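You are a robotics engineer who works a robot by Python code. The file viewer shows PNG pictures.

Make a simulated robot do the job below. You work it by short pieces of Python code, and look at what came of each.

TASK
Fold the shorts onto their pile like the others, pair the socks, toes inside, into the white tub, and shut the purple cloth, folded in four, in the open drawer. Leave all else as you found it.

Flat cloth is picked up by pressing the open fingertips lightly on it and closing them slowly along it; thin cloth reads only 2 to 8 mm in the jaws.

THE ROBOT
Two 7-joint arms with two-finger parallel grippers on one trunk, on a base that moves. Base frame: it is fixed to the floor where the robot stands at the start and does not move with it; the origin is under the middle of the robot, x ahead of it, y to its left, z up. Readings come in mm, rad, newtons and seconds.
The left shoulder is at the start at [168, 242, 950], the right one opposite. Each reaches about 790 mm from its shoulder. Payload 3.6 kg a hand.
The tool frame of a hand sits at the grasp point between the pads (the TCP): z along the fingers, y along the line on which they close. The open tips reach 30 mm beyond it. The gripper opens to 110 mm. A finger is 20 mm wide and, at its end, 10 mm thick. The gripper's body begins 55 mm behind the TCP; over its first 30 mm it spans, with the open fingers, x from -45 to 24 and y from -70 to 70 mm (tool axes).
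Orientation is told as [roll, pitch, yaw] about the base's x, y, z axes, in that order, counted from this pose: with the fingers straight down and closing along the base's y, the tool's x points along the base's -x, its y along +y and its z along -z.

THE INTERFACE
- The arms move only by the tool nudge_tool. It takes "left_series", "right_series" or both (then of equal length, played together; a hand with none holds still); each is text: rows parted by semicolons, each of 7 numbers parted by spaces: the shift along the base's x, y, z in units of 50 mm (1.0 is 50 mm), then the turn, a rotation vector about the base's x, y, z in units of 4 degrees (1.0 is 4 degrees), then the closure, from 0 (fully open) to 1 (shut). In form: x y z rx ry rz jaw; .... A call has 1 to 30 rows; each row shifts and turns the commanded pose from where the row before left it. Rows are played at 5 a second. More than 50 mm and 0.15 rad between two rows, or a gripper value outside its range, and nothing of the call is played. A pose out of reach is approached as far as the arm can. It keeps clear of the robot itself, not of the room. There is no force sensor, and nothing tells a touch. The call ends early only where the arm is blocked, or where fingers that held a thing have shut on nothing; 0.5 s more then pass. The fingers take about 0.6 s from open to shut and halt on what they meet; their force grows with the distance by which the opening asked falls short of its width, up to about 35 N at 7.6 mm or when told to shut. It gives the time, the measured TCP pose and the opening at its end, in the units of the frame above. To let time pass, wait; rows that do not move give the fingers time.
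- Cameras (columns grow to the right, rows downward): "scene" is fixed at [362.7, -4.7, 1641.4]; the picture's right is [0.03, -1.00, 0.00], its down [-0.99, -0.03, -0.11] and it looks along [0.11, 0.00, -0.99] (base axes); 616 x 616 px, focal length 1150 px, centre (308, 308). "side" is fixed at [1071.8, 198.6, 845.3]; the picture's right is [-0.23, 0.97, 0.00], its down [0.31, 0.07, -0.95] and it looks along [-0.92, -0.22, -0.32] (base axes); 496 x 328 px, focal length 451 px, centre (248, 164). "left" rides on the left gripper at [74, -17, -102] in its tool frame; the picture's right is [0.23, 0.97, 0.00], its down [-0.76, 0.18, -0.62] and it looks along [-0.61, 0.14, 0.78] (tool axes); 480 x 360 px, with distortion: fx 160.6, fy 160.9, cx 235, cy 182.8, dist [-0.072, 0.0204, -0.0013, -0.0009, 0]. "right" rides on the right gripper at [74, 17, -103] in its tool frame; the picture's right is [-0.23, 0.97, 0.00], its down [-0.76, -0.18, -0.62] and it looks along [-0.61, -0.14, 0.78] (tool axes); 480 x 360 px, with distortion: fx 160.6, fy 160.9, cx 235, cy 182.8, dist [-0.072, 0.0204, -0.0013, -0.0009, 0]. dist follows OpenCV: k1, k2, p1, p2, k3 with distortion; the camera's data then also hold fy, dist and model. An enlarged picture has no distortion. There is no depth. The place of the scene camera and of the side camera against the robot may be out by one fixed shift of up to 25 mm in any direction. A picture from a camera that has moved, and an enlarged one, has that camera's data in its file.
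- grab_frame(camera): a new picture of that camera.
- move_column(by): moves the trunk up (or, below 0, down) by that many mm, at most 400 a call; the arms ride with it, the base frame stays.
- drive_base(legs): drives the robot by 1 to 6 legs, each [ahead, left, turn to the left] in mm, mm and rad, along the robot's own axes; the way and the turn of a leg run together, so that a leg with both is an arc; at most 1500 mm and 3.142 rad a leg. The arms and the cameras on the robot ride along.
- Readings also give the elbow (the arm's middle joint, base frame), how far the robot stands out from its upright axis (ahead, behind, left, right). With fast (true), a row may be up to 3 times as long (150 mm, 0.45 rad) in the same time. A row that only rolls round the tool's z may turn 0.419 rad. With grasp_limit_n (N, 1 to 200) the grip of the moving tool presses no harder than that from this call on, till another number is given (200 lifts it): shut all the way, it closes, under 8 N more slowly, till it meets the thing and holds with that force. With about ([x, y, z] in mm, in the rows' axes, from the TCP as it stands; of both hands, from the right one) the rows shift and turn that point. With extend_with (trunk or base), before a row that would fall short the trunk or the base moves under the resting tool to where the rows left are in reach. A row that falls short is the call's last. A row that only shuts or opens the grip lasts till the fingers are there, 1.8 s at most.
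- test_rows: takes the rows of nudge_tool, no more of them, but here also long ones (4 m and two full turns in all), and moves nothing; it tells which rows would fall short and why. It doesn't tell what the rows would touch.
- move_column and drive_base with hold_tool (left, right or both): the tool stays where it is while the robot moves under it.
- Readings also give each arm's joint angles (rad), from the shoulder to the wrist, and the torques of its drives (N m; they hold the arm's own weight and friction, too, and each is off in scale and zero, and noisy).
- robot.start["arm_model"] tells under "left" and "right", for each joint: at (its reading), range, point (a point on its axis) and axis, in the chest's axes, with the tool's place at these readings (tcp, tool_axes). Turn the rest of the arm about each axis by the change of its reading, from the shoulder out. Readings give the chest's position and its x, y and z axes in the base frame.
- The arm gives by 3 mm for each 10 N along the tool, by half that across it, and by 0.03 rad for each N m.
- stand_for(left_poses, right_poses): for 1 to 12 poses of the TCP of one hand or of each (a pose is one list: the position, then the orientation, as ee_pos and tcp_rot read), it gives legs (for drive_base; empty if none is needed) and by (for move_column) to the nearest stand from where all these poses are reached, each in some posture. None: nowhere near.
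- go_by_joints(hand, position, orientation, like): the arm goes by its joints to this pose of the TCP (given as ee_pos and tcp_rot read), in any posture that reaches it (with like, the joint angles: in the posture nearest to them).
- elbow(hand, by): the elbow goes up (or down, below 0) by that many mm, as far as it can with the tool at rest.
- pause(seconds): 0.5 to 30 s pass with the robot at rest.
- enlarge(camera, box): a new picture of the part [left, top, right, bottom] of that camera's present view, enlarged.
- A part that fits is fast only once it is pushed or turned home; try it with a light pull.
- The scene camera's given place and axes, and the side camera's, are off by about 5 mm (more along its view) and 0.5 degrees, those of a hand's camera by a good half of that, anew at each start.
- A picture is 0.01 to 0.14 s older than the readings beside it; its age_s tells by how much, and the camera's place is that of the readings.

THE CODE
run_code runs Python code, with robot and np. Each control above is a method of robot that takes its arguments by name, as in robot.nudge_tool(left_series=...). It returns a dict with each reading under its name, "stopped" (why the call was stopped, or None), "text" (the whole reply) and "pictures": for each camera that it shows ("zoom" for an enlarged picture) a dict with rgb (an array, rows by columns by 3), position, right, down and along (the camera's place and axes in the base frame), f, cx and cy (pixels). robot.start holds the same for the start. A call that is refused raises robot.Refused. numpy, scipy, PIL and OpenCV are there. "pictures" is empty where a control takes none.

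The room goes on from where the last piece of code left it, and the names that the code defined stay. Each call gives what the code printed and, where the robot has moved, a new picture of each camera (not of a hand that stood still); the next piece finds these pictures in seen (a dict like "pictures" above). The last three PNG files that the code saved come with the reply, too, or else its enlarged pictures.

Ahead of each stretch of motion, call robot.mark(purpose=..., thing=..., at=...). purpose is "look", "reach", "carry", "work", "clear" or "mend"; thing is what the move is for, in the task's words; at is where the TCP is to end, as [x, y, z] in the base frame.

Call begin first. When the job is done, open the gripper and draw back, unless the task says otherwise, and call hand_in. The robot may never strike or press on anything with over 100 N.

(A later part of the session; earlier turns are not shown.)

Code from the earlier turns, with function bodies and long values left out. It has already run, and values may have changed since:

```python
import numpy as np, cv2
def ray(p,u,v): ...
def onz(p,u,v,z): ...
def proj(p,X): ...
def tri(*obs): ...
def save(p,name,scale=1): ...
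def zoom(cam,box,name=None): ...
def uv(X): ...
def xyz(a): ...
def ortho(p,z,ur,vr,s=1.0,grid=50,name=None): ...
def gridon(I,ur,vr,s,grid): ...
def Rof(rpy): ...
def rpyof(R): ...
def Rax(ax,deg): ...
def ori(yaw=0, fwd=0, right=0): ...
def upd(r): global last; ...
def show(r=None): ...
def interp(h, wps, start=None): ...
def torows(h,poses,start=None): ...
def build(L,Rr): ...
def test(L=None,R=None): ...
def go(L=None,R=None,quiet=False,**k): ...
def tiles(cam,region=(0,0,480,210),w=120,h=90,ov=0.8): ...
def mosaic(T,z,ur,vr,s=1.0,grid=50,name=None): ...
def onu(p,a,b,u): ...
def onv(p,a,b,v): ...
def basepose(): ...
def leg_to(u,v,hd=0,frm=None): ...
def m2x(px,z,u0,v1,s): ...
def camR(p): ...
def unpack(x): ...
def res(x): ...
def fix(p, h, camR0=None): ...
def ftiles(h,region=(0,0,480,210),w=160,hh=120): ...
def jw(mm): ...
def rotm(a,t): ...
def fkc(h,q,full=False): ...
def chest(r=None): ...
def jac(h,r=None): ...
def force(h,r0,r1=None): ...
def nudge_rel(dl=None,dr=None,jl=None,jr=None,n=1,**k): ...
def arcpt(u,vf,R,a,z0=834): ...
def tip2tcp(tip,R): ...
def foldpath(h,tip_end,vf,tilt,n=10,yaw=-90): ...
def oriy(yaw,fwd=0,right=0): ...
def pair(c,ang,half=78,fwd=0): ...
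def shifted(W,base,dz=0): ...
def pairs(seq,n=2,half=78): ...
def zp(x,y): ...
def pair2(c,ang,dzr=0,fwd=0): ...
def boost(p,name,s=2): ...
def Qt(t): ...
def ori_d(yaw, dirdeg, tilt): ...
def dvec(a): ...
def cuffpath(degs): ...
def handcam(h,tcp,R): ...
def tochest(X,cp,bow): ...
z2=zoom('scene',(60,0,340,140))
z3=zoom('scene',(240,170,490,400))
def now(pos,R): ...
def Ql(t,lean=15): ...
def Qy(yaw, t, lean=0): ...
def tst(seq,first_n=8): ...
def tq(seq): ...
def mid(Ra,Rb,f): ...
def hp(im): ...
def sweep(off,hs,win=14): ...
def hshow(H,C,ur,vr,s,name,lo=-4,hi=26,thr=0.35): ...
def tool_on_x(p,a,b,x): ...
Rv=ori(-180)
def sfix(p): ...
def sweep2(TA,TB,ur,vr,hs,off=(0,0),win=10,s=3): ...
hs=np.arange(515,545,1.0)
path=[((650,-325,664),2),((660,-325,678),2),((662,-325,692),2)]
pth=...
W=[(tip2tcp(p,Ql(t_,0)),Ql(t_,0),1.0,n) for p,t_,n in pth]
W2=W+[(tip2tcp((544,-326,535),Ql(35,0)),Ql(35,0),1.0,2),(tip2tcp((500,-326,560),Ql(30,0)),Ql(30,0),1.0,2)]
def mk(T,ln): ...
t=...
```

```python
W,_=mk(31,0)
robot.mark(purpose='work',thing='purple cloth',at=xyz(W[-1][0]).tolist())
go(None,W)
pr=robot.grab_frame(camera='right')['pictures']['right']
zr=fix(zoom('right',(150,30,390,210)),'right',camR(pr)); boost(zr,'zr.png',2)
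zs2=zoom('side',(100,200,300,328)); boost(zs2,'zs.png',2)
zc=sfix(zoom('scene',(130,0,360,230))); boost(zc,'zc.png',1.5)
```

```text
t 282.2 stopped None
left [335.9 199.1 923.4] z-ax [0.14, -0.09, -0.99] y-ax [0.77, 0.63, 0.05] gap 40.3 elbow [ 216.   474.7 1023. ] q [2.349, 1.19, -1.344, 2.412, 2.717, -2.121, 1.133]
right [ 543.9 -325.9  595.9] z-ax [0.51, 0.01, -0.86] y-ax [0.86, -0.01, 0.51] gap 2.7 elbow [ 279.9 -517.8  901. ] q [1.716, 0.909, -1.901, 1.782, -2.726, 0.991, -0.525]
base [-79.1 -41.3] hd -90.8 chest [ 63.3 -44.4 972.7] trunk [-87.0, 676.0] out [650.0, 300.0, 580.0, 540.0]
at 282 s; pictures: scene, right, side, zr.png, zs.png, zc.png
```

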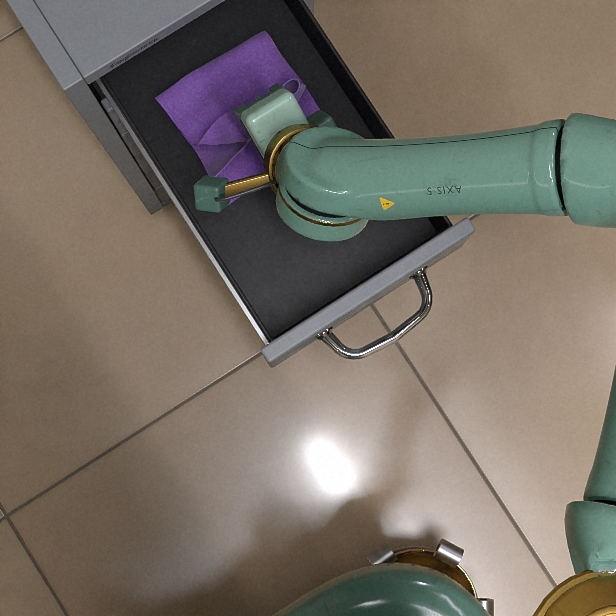

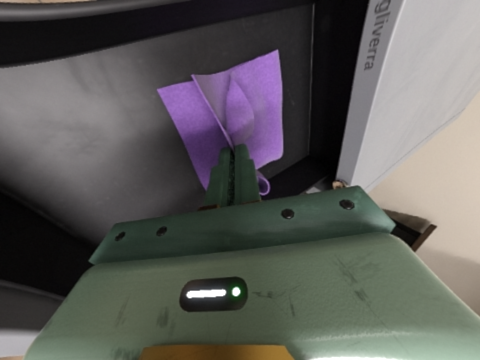

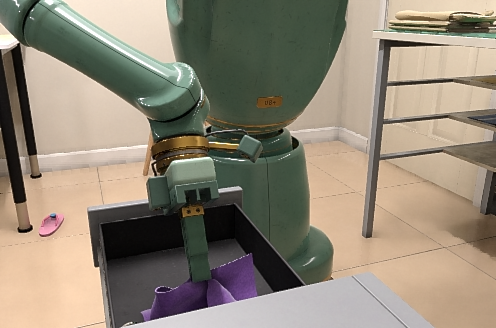

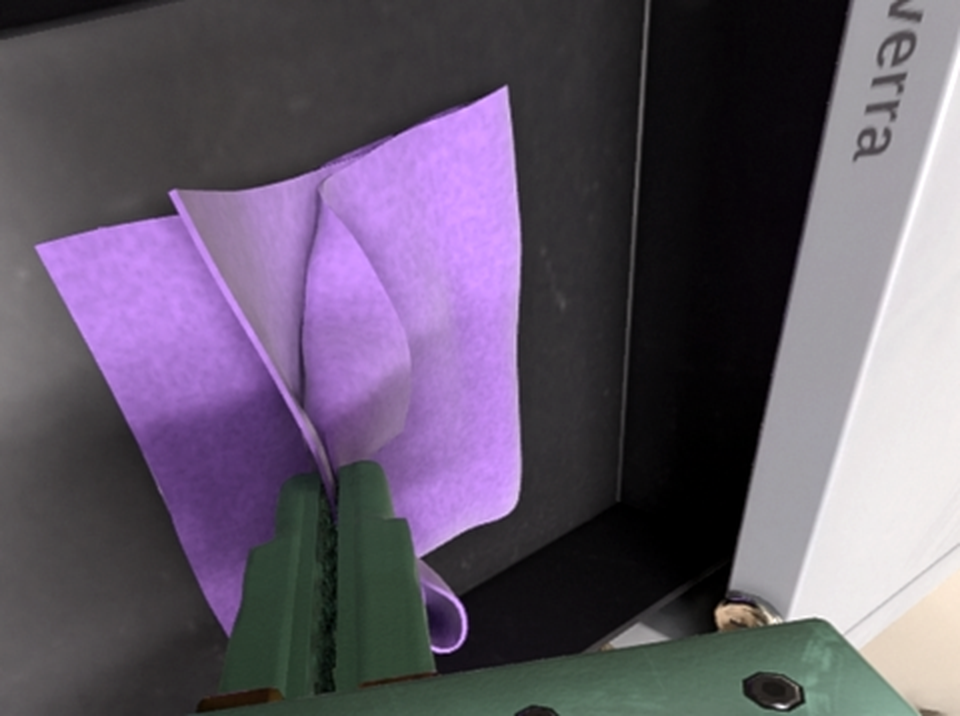

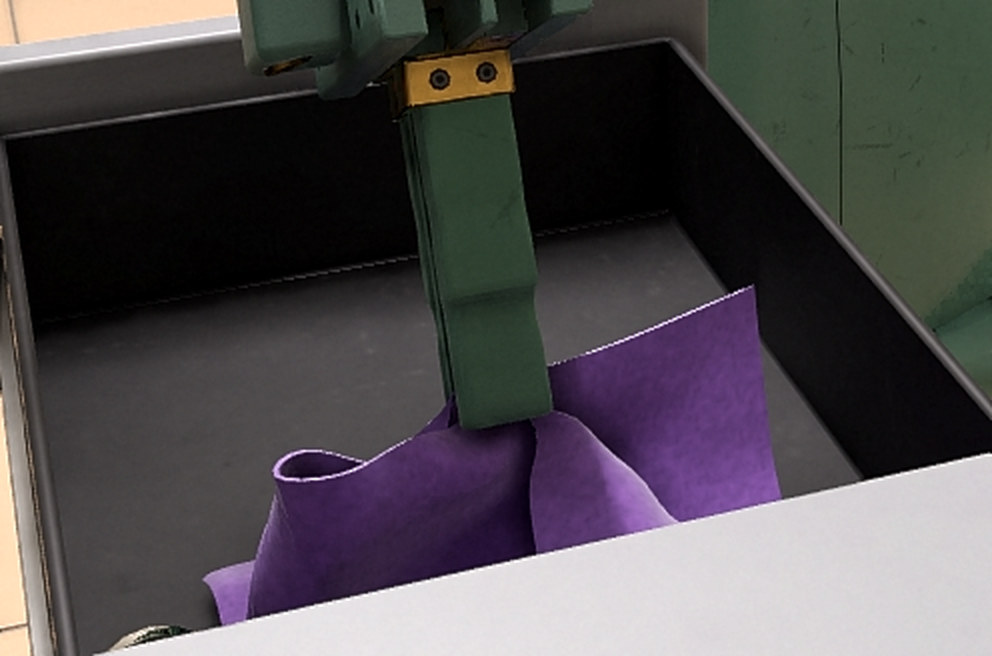

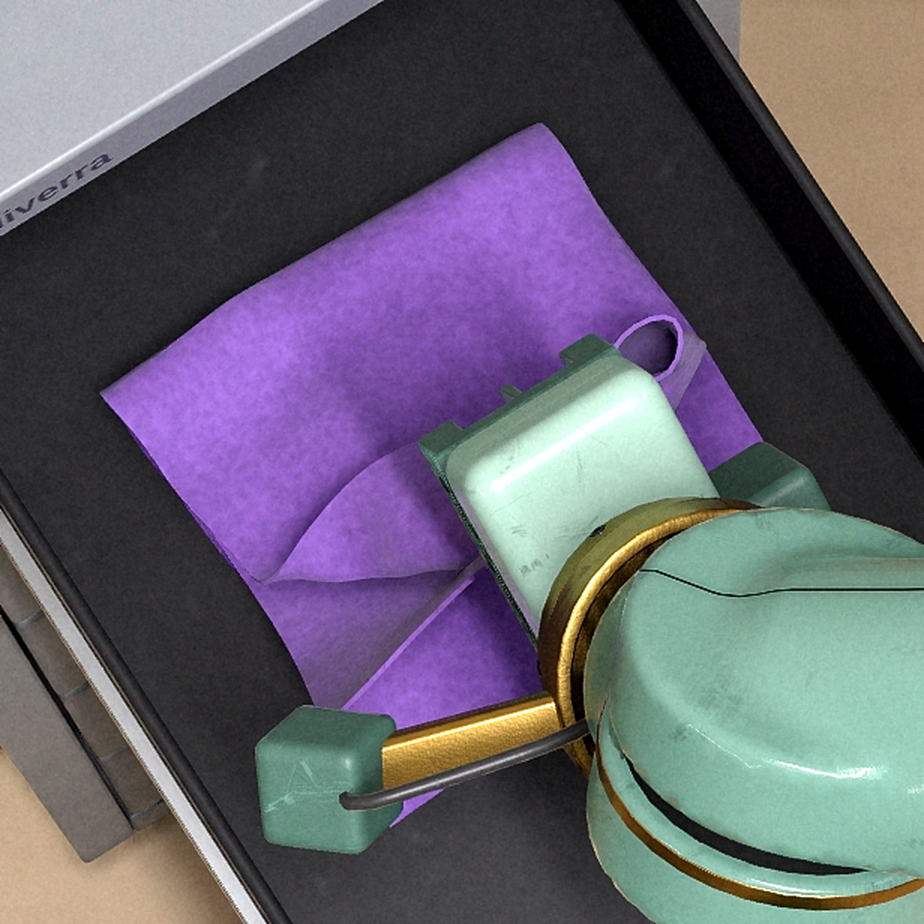

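```python
print('fold',[uv(onz(zc,x/1.5,y/1.5,526)).round(0).tolist() for x,y in [(102,392),(240,296),(400,205),(545,125)]])
print('lower hem',[uv(onz(zr,x/2,y/2,521)).round(0).tolist() for x,y in [(36,245),(150,470),(228,635)]])
X,e=tri((zr,172/2,192/2),(sfix(zs2),752/2,287/2));print('inner top corner',uv(X),e)
X,e=tri((zr,455/2,645/2),(zc,680/1.5,322/1.5));print('loop corner',uv(X),e)
X,e=tri((zr,320/2,185/2),(zc,255/1.5,581/1.5));print('dogear hinge at edge',uv(X),e)
```

```text
fold [[656.0, -258.0, 526.0], [659.0, -300.0, 526.0], [657.0, -346.0, 526.0], [655.0, -388.0, 526.0]]
lower hem [[525.0, -260.0, 521.0], [527.0, -317.0, 521.0], [527.0, -380.0, 521.0]]
inner top corner [ 539.8 -259.6  581.9] [2.6, 2.6]
loop corner [ 579.1 -380.7  580.2] [0.1, 0.1]
dogear hinge at edge [ 592.9 -264.6  532.5] [0.5, 0.5]
at 282 s; pictures: none, as the robot has not moved
```

```python
Q=Ql(31,0)
W=[(tip2tcp((550,-326,553),Q),Q,1.0,2),(tip2tcp((544,-326,539),Q),Q,1.0,2),(tip2tcp((542,-326,536),Q),Q,1.0,1),
   (tip2tcp((541,-326,536),Q),Q,jw(18),2),
   (tip2tcp((528,-326,538),Ql(27,0)),Ql(27,0),jw(18),2),
   (tip2tcp((510,-326,545),Ql(21,0)),Ql(21,0),jw(18),2),
   (tip2tcp((490,-328,575),Ql(15,0)),Ql(15,0),jw(18),2),
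   (tip2tcp((455,-332,620),Ql(9,0)),Ql(9,0),jw(18),2)]
t=test(None,W)
if 'every row' in t['text']:
    robot.mark(purpose='work',thing='purple cloth',at=xyz(W[2][0]).tolist())
    go(None,W)
    pr=robot.grab_frame(camera='right')['pictures']['right']
    zr=fix(zoom('right',(230,30,430,180)),'right',camR(pr)); boost(zr,'zr.png',2)
    zs2=zoom('side',(100,200,300,328)); boost(zs2,'zs.png',2)
    zc=sfix(zoom('scene',(130,0,360,230))); boost(zc,'zc.png',1.5)
```

```text
every row is in reach
t 285.9 stopped None
left [335.9 199.1 923.2] z-ax [0.14, -0.08, -0.99] y-ax [0.77, 0.63, 0.05] gap 40.3 elbow [ 215.2  475.2 1024. ] q [2.34, 1.19, -1.346, 2.414, 2.709, -2.115, 1.129]
right [ 450.3 -332.1  649. ] z-ax [0.16, 0.0, -0.99] y-ax [0.99, 0.01, 0.16] gap 18.3 elbow [ 255.8 -544.   948.8] q [1.939, 1.04, -1.969, 2.021, -2.304, 1.314, -0.867]
base [-79.2 -41.2] hd -90.8 chest [ 62.5 -44.5 974.3] trunk [-87.0, 676.0] out [580.0, 300.0, 580.0, 570.0]
at 286 s; pictures: scene, right, side, zr.png, zs.png, zc.png
```

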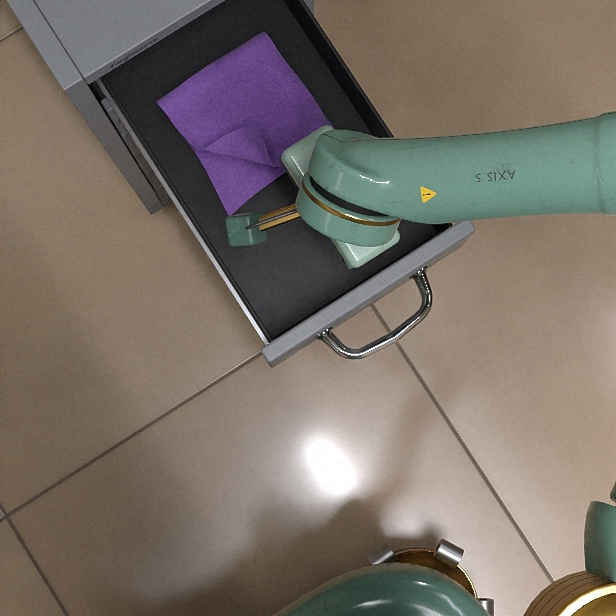

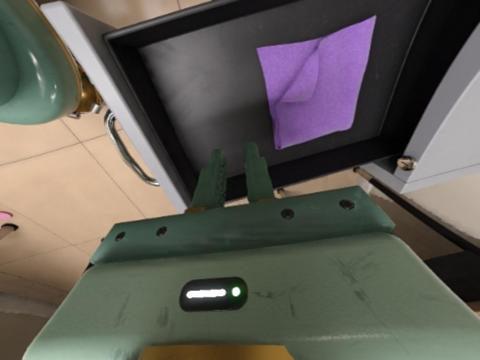

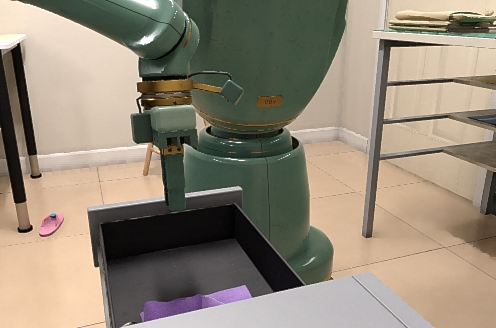

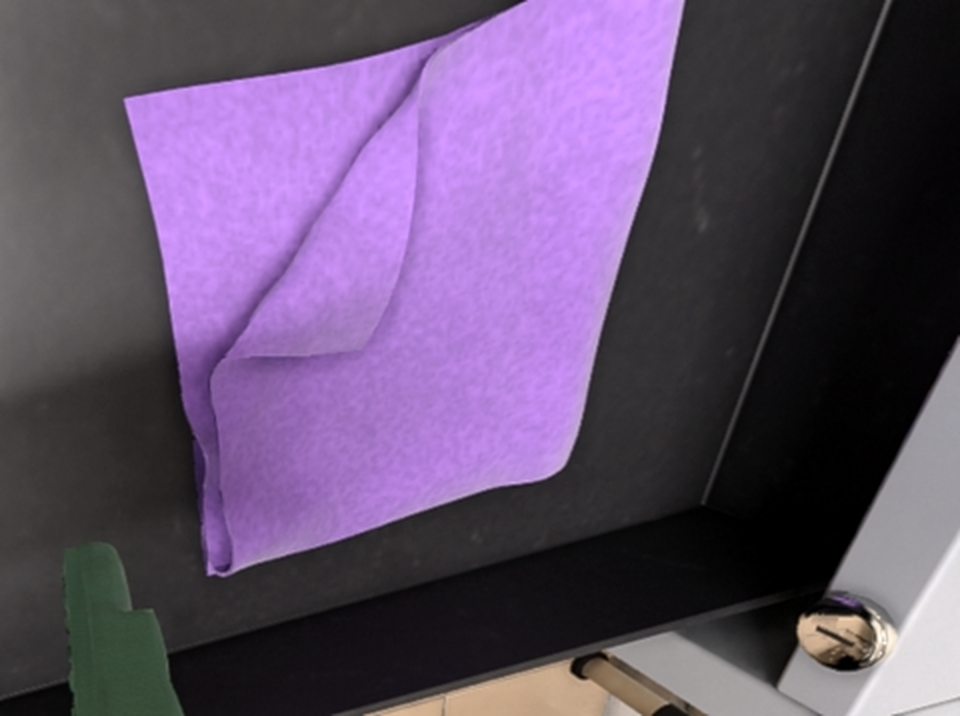

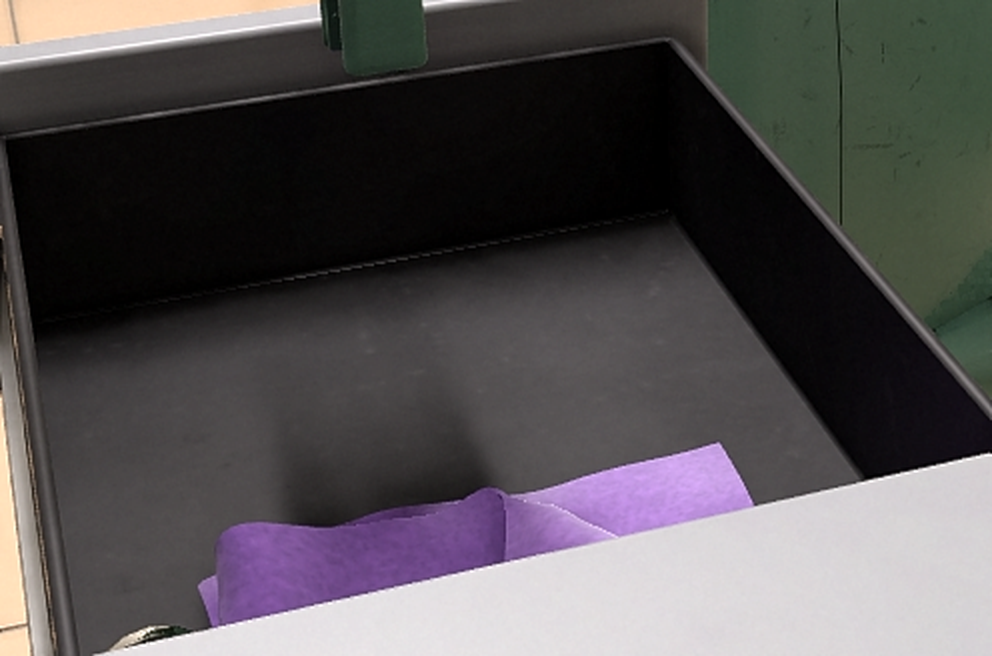

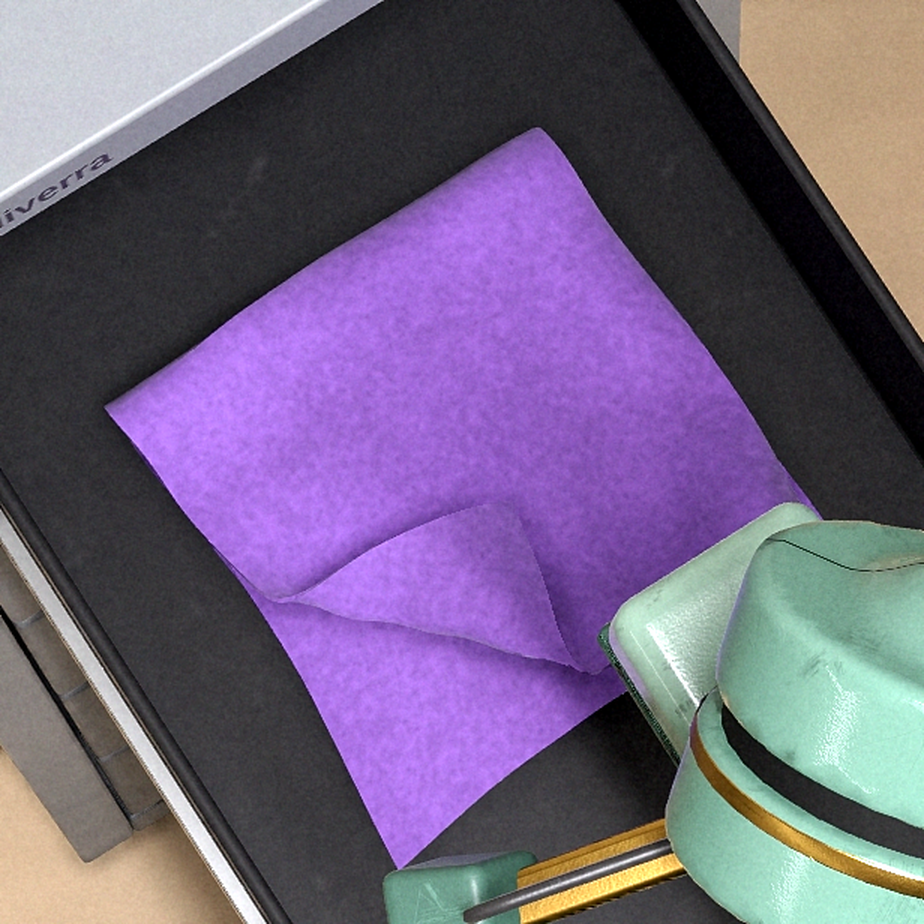

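```python
base=robot.grab_frame(camera='right')['pictures']['right']
TR=[fix(zoom('right',b),'right',camR(base)) for b in [(250,25,340,93),(255,85,345,153),(300,10,390,78),(290,65,380,133)]]
TS2=[sfix(zoom('scene',b)) for b in [(150,70,255,175),(190,115,295,220),(220,25,325,130),(235,75,340,180)]]
ur,vr=(510,670),(-410,-240)
a=mosaic(TR,526,ur,vr,4,25,'mr.png');b=mosaic(TS2,526,ur,vr,4,25,'ms.png')
hs=np.arange(517,545,0.7);best=None
for dv in (-1,-0.5,0,0.5,1):
    S=sweep2(TR,TS2,ur,vr,hs[::3],(0,dv));sc_=S.max(0)[100:400,100:400].mean();print(dv,round(sc_,3))
    if best is None or sc_>best[0]: best=(sc_,dv)
S=sweep2(TR,TS2,ur,vr,hs,(0,best[1]),6);H=hs[S.argmax(0)]-519;C=S.max(0)
hshow(H,C,ur,vr,3,'h.png',-2,22,0.25)
print('u   ',list(range(525,660,8)))
for v in range(-262,-395,-8):
    print(v,[int(round(H[int((vr[1]-v)*3),int((u-ur[0])*3)])) if C[int((vr[1]-v)*3),int((u-ur[0])*3)]>0.25 else None for u in range(525,660,8)])
X,e=tri((zr,364/2,349/2),(zc,517/1.5,503/1.5));print('flap tip',uv(X),e)
```

```text
-1 0.194
-0.5 0.2
0 0.254
0.5 0.428
1 0.648
u    [525, 533, 541, 549, 557, 565, 573, 581, 589, 597, 605, 613, 621, 629, 637, 645, 653]
-262 [-2, 0, 2, 3, None, None, None, None, None, None, None, 8, 8, 11, 15, 16, None]
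-270 [-2, -1, 2, 2, 3, 3, 3, 15, 6, 8, 7, 7, 7, 10, 15, 16, 2]
-278 [-2, 0, 2, 2, 2, 2, 8, 15, 13, 6, 6, 7, 7, 10, 13, 16, 0]
-286 [-1, 1, 1, 2, 1, 2, 8, 16, -1, 6, 7, 7, 6, 9, 12, 14, 3]
-294 [0, -1, 1, 2, 9, 6, 11, 16, 1, 6, 6, 8, 7, 7, 11, 14, 5]
-302 [1, 3, 2, 1, 9, 13, 15, 16, 23, 6, 6, 6, 6, 6, 11, 13, 9]
-310 [5, 6, 12, 11, 15, 14, 14, 16, 18, 4, 5, 5, 5, 6, 11, 13, 1]
-318 [5, 13, 13, 13, 13, 13, 13, 13, 5, 4, 4, 4, 5, 6, 9, 11, 2]
-326 [9, 11, 11, 11, 10, 8, 7, None, 3, 4, 3, 4, 4, 5, 9, 10, None]
-334 [None, None, 9, 6, 4, 4, 3, 3, 4, 4, 3, 5, 5, 5, 9, 11, 2]
-342 [None, None, 10, 6, 4, 3, 4, 3, 3, 3, 4, 4, 6, 6, 9, 11, 4]
-350 [None, None, 16, 5, 4, 4, 4, 3, 4, 4, 4, 4, 5, 6, 9, 12, -1]
-358 [None, None, 10, 6, 3, 3, 3, 4, 4, 4, 4, 6, 6, 6, 9, 12, -2]
-366 [None, None, 10, 6, 4, 4, 3, 3, 4, 5, 5, 6, 7, 9, 11, 13, -2]
-374 [None, None, 11, 10, 9, 5, 4, 4, 5, 9, 8, 6, 9, 10, 11, 13, None]
-382 [None, None, 13, 10, 9, 22, 3, 5, 6, 8, 9, 9, 9, 9, 10, 12, None]
-390 [None, None, None, None, 9, 6, 4, 6, 5, -2, 0, None, None, None, None, None, None]
flap tip [ 575.8 -329.7  528.4] [0.2, 0.2]
at 286 s; pictures: mr.png, ms.png, h.png
```

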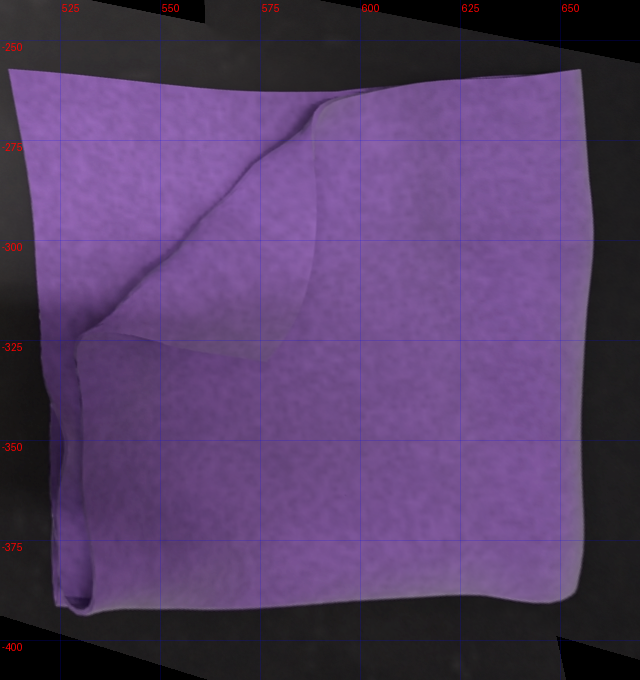

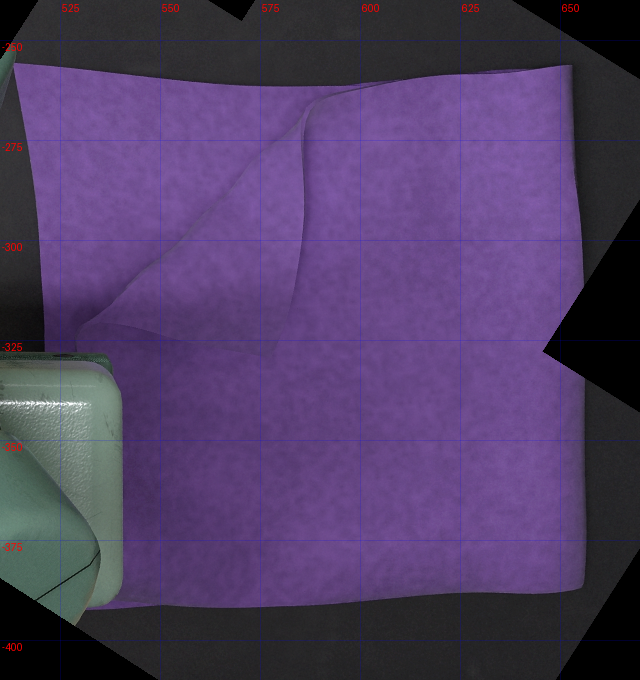

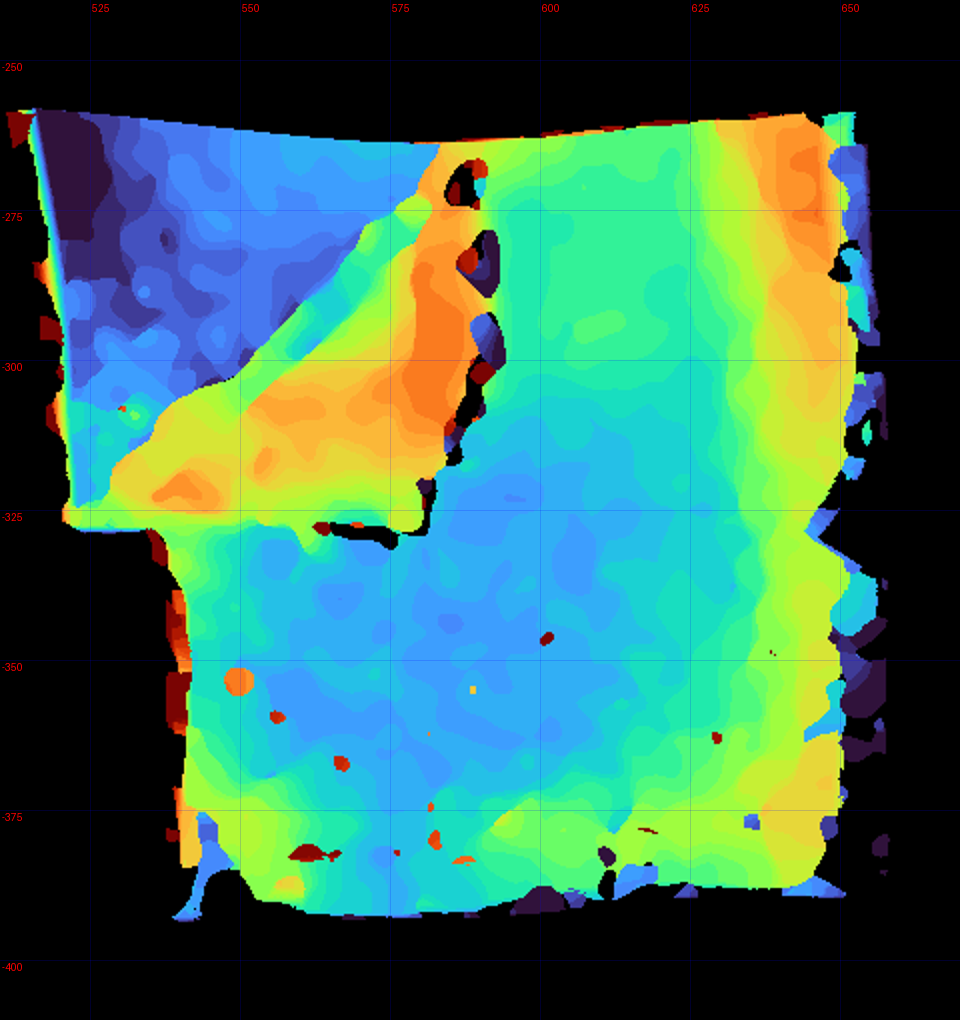

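```python
Q=Ql(8,0)
W=[(tip2tcp((540,-336,585),Q),Q,0.92,3),(tip2tcp((597,-334,552),Q),Q,1.0,2),(tip2tcp((605,-333,536),Q),Q,1.0,2),(tip2tcp((603,-331,530),Q),Q,1.0,2),
   (tip2tcp((570,-302,529.5),Q),Q,1.0,5),(tip2tcp((540,-273,530),Q),Q,1.0,4),(tip2tcp((526,-266,538),Q),Q,1.0,2),(tip2tcp((495,-280,580),Q),Q,1.0,2),(tip2tcp((430,-315,635),Q),Q,1.0,3)]
t=test(None,W)
if 'every row' in t['text']:
    robot.mark(purpose='mend',thing='purple cloth',at=xyz(W[5][0]).tolist())
    go(None,W)
    pr=robot.grab_frame(camera='right')['pictures']['right']
    zr=fix(zoom('right',(240,20,420,160)),'right',camR(pr)); boost(zr,'zr.png',2)
    zs2=zoom('side',(100,200,300,328)); boost(zs2,'zs.png',2)
    zc=sfix(zoom('scene',(130,0,360,230))); boost(zc,'zc.png',1.5)
```

```text
every row is in reach
t 291.4 stopped None
left [335.9 199.1 923.2] z-ax [0.14, -0.09, -0.99] y-ax [0.77, 0.63, 0.05] gap 40.3 elbow [ 215.2  475.2 1023. ] q [2.342, 1.19, -1.346, 2.414, 2.71, -2.115, 1.131]
right [ 426.5 -314.3  664.7] z-ax [0.14, -0.01, -0.99] y-ax [0.99, -0.0, 0.14] gap 0.0 elbow [ 257.6 -543.7  957.9] q [1.993, 1.037, -1.993, 2.135, -2.327, 1.384, -0.785]
base [-79.2 -41.2] hd -90.7 chest [ 62.7 -44.4 974. ] trunk [-87.0, 676.0] out [560.0, 300.0, 580.0, 570.0]
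at 291 s; pictures: scene, right, side, zr.png, zs.png, zc.png
```

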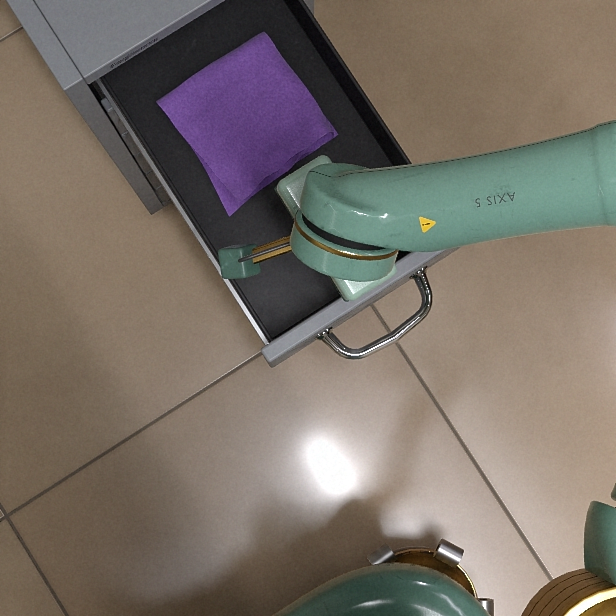

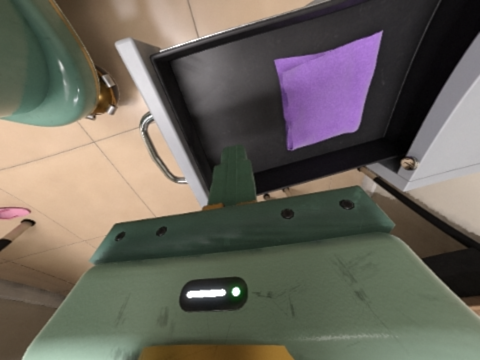

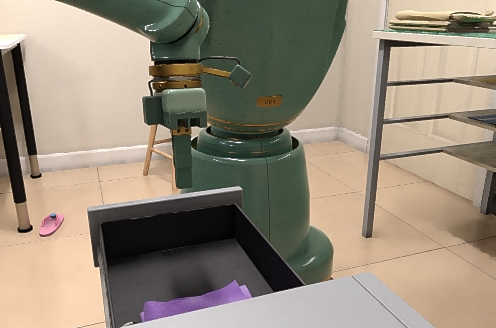

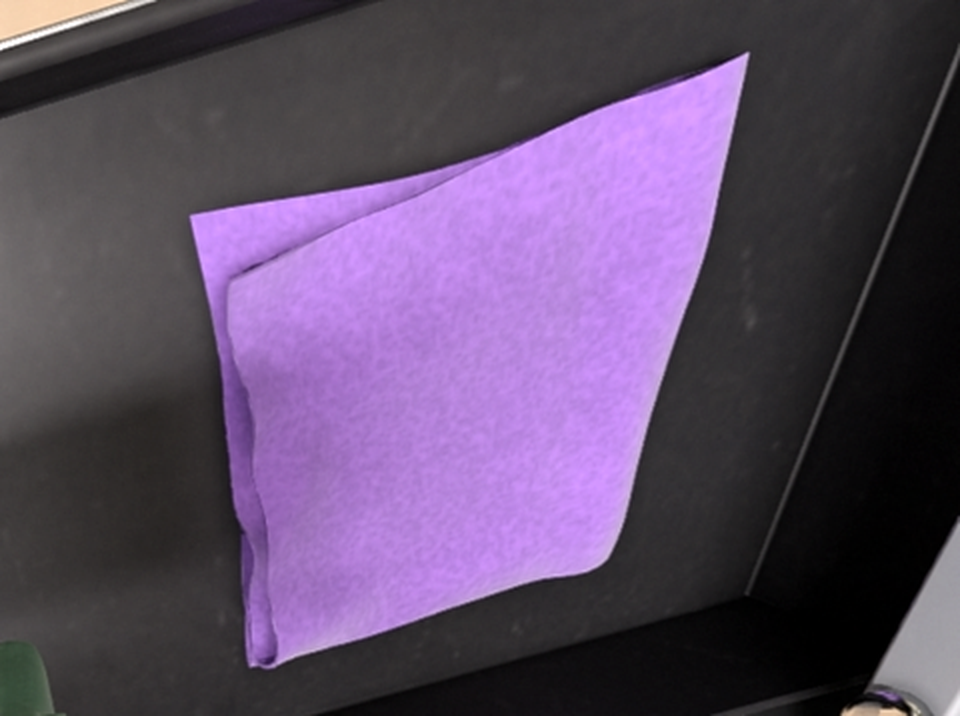

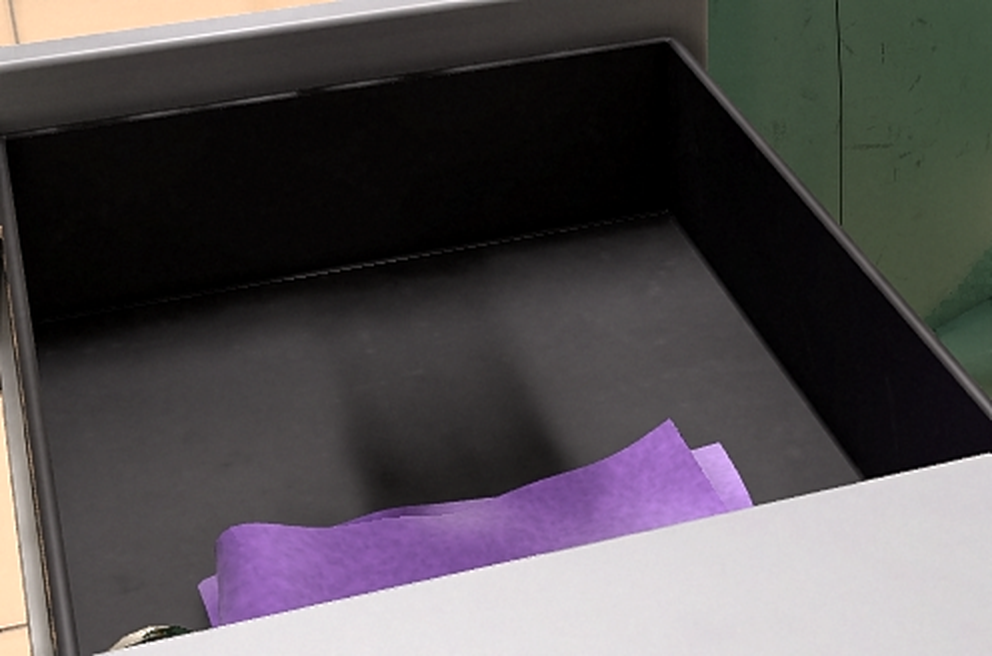

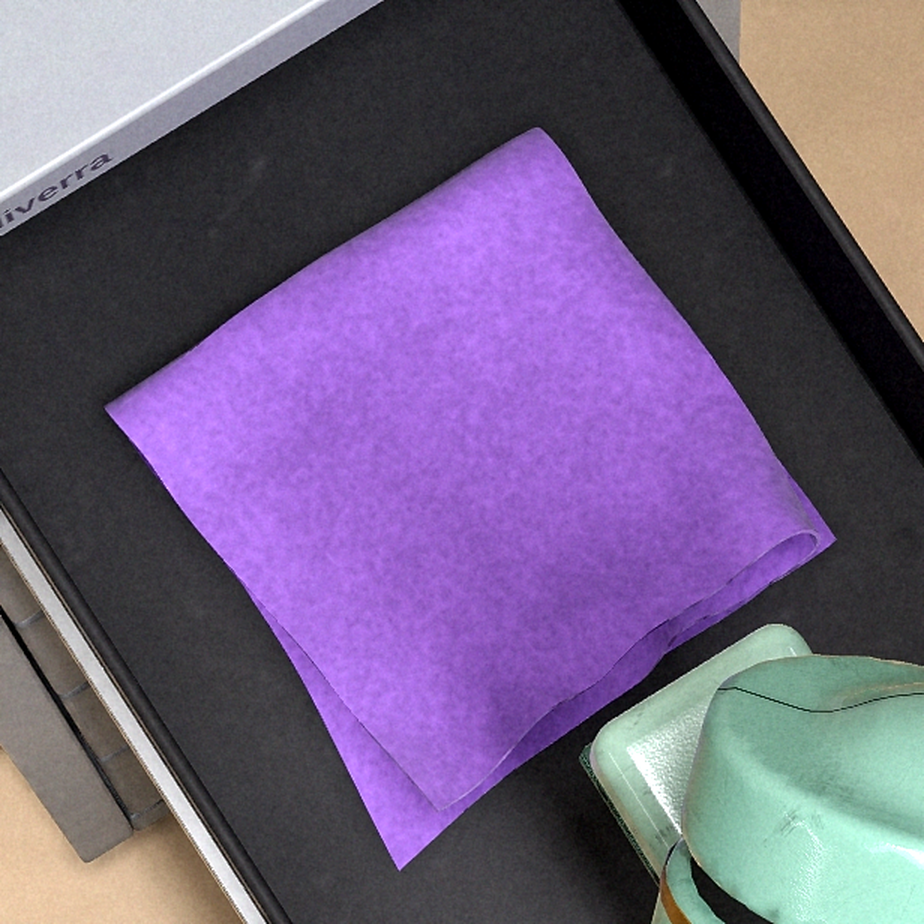

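```python
zp=fix(zoom('right',(105,25,225,215)),'right',camR(pr)); boost(zp,'zp.png',2)
z3f=sfix(z3)
print('panel outer top',[uv(onz(z3f,x/1.5,y/1.5,599)).round(1).tolist() for x,y in [(108,750),(870,258)]])
print('handle',[uv(onz(z3f,x/1.5,y/1.5,554)).round(1).tolist() for x,y in [(310,640),(660,415),(578,675)]])
z2f=sfix(z2)
print('cab edge',[uv(onz(z2f,x/1.5,y/1.5,622)).round(1).tolist() for x,y in [(15,297),(500,2)]], 'lower front',[uv(onz(z2f,x/1.5,y/1.5,505)).round(1).tolist() for x,y in [(138,330),(160,367)]])
def pushW(t0,uend=656):
    Qa=Ql(t0,0)
    return [(tip2tcp((365,-322,632),Qa),Qa,1.0,2),(tip2tcp((341,-325,612),Qa),Qa,1.0,1),(tip2tcp((338,-326,588),Qa),Qa,1.0,1),(tip2tcp((346,-326,580),Qa),Qa,1.0,1),(tip2tcp((356,-326,580),Qa),Qa,1.0,1),(tip2tcp((372,-326,580),Qa),Qa,1.0,1),
      (tip2tcp((500,-326,580),Ql(17,0)),Ql(17,0),1.0,6),(tip2tcp((625,-326,580),Ql(29,0)),Ql(29,0),1.0,6),(tip2tcp((644,-326,580),Ql(30,0)),Ql(30,0),1.0,2),(tip2tcp((uend,-326,580),Ql(30,0)),Ql(30,0),1.0,2)]
for t0 in (8,4,0):
    print(t0,end=' ');t=test(None,pushW(t0,675))
```

```text
panel outer top [[363.7, -210.8, 599.0], [365.0, -438.7, 599.0]]
handle [[362.7, -270.5, 554.0], [363.1, -379.4, 554.0], [317.6, -324.2, 554.0]]
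cab edge [[676.4, -186.5, 622.0], [675.8, -346.0, 622.0]] lower front [[690.7, -211.0, 505.0], [676.9, -210.6, 505.0]]
8 every row is in reach
4 every row is in reach
0 every row is in reach
at 291 s; pictures: scene, side, zp.png
```

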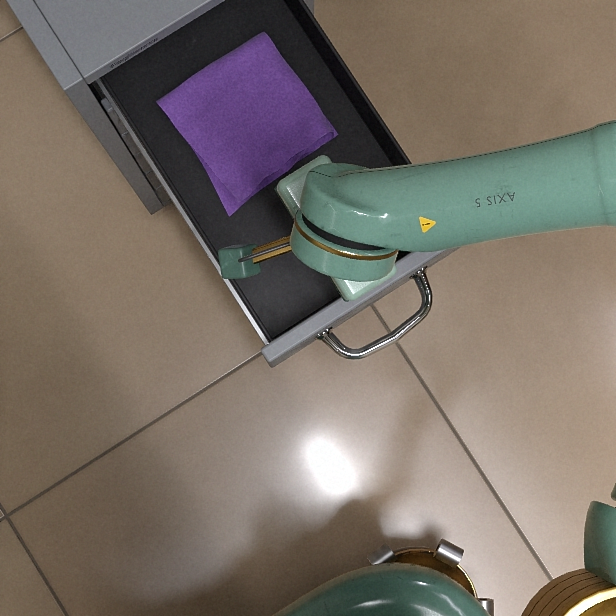

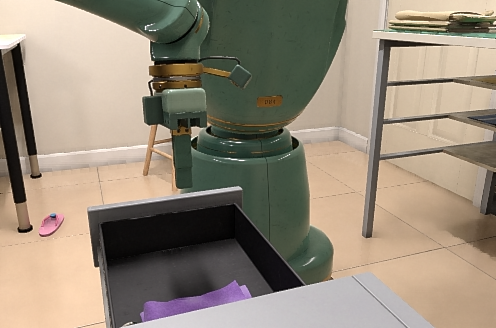

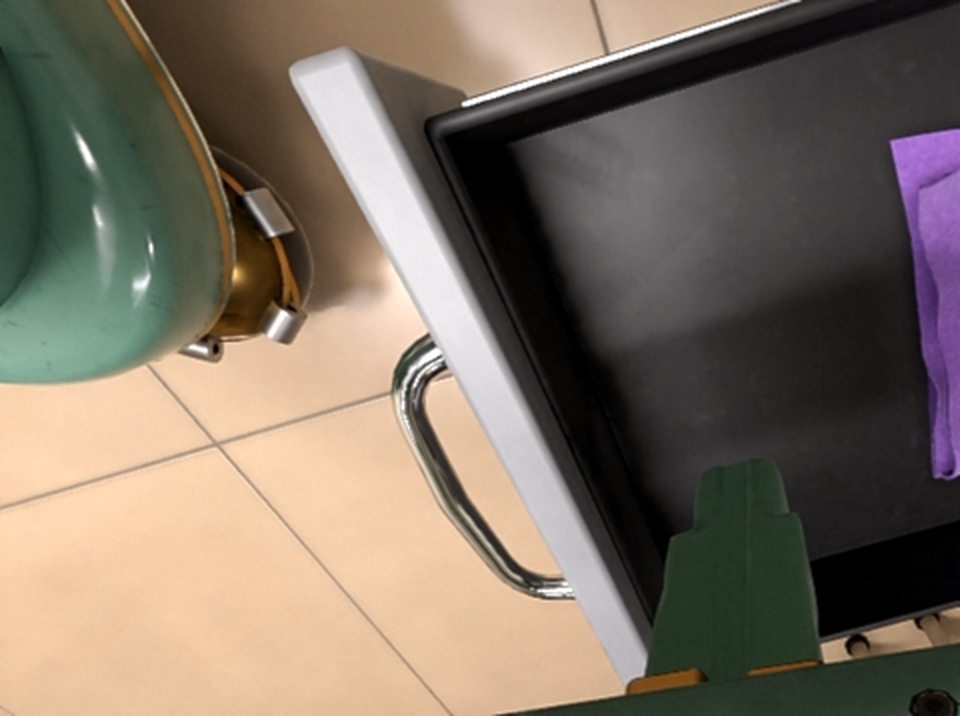

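```python
for nm,a,b in [('corner',(290,72),(108,750)),('handle',(440,505),(578,672))]:
    X,e=tri((zp,a[0]/2,a[1]/2),(z3f,b[0]/1.5,b[1]/1.5));print(nm,uv(X),e)
Qa=Ql(8,0)
W=[(tip2tcp((365,-322,632),Qa),Qa,1.0,2),(tip2tcp((342,-325,616),Qa),Qa,1.0,1),(tip2tcp((339,-326,592),Qa),Qa,1.0,1),(tip2tcp((346,-326,581),Qa),Qa,1.0,1),(tip2tcp((365,-326,581),Qa),Qa,1.0,3)]
t=test(None,W)
if 'every row' in t['text']:
    r0=last
    robot.mark(purpose='reach',thing='open drawer',at=xyz(W[-1][0]).tolist())
    go(None,W);print(force('right',r0))
    pr=robot.grab_frame(camera='right')['pictures']['right']
    zr=fix(zoom('right',(140,60,340,210)),'right',camR(pr)); boost(zr,'zr.png',2)
    zs2=zoom('side',(70,140,270,270)); boost(zs2,'zs.png',2)
```

```text
corner [ 363.4 -211.6  597.2] [0.9, 0.9]
handle [ 318.1 -324.3  557.6] [0.0, 0.0]
every row is in reach
t 293.3 stopped None
left [335.8 199.1 923.3] z-ax [0.14, -0.08, -0.99] y-ax [0.77, 0.63, 0.05] gap 40.3 elbow [ 216.2  474.6 1023. ] q [2.344, 1.19, -1.346, 2.414, 2.712, -2.117, 1.131]
right [ 360.  -326.2  611.5] z-ax [0.13, 0.0, -0.99] y-ax [0.99, -0.0, 0.13] gap 0.0 elbow [ 226.8 -560.1  934. ] q [1.864, 1.136, -2.1, 2.265, -2.543, 1.285, -0.625]
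base [-79.2 -41.2] hd -90.8 chest [ 62.7 -44.5 973.6] trunk [-87.0, 676.0] out [490.0, 300.0, 580.0, 590.0]
[ 4.5  2.7 -6.7]
at 293 s; pictures: scene, right, side, zr.png, zs.png
```

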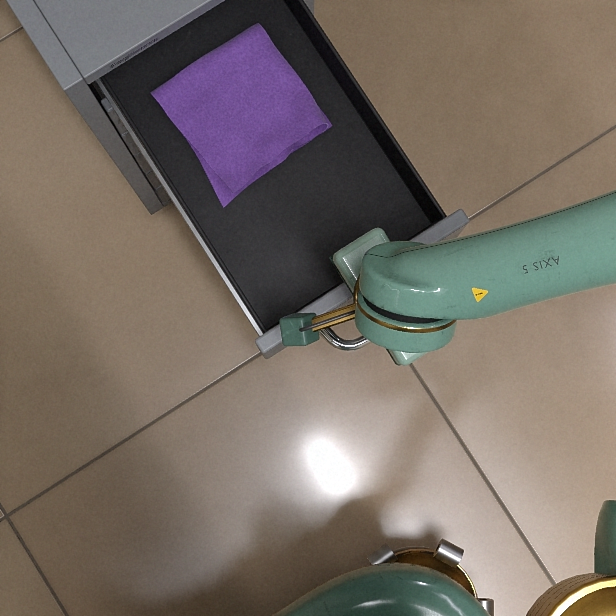

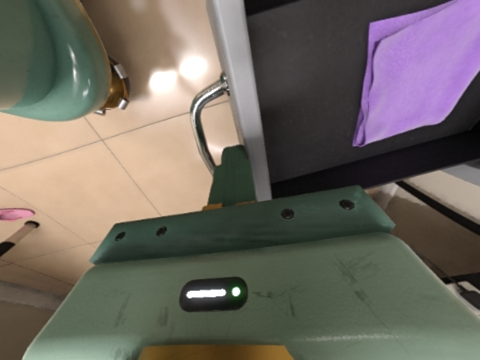

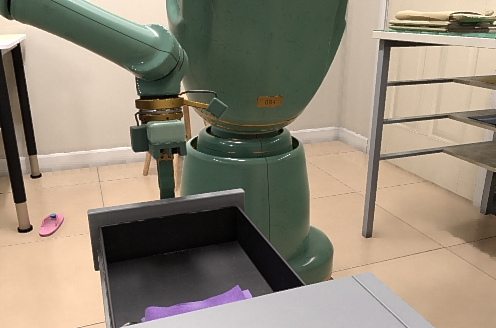

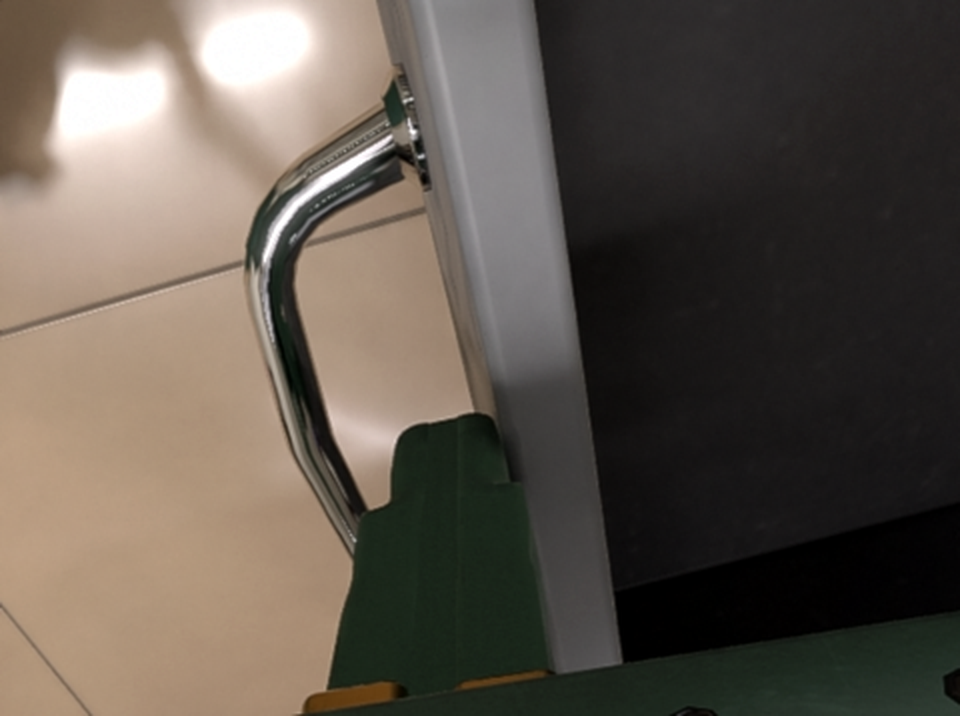

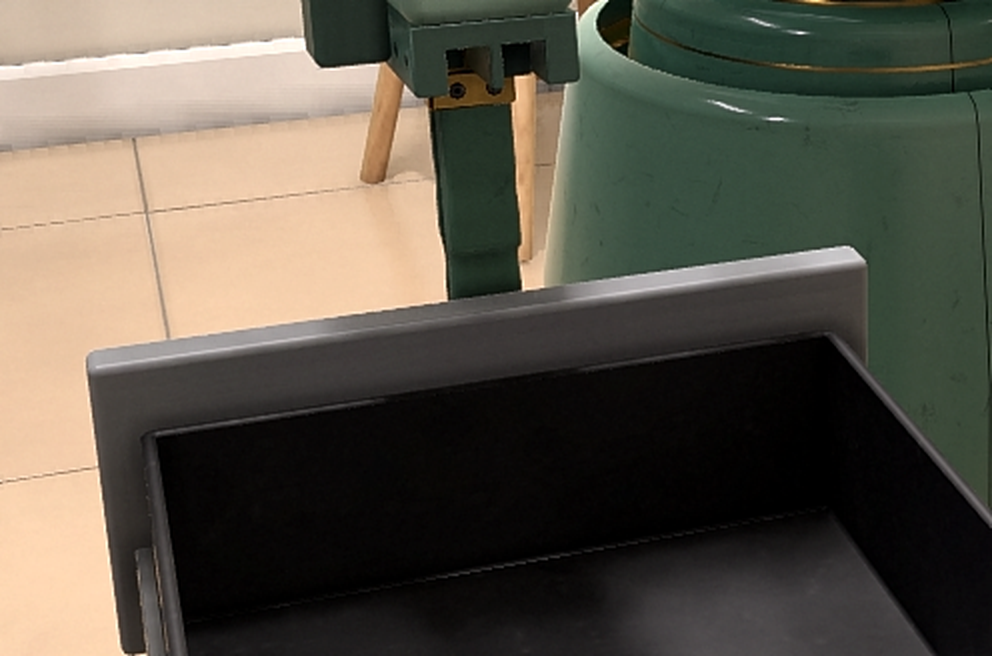

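```python
Qe=Ql(30,0)
W=[(tip2tcp((374,-326,581),Qa),Qa,1.0,1),(tip2tcp((390,-326,581),Ql(9,0)),Ql(9,0),1.0,1),(tip2tcp((500,-326,580),Ql(17,0)),Ql(17,0),1.0,5),(tip2tcp((625,-326,579),Ql(29,0)),Ql(29,0),1.0,6),(tip2tcp((640,-326,579),Qe),Qe,1.0,1),(tip2tcp((650,-326,579),Qe),Qe,1.0,1),(tip2tcp((657,-326,579),Qe),Qe,1.0,1)]
t=test(None,W)
if 'every row' in t['text']:
    robot.mark(purpose='work',thing='open drawer',at=xyz(tip2tcp((669,-326,579),Qe)).tolist())
    go(None,W)
    pr=robot.grab_frame(camera='right')['pictures']['right']
    zr=fix(zoom('right',(160,0,380,190)),'right',camR(pr)); boost(zr,'zr.png',2)
    zc=sfix(zoom('scene',(50,0,250,200))); boost(zc,'zc.png',1.5)
```

```text
every row is in reach
t 297.0 stopped None
left [335.9 199.1 923.4] z-ax [0.14, -0.09, -0.99] y-ax [0.77, 0.63, 0.05] gap 40.3 elbow [ 215.3  475.2 1024.1] q [2.34, 1.19, -1.346, 2.414, 2.707, -2.115, 1.129]
right [ 643.1 -325.9  605.1] z-ax [0.5, -0.0, -0.86] y-ax [0.86, 0.0, 0.5] gap 0.0 elbow [ 328.4 -462.5  903.9] q [1.765, 0.675, -1.89, 1.318, -2.34, 0.845, -0.813]
base [-79.1 -41.3] hd -90.8 chest [ 62.5 -44.5 974.8] trunk [-87.0, 676.0] out [750.0, 300.0, 580.0, 490.0]
at 297 s; pictures: scene, right, side, zr.png, zc.png
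```

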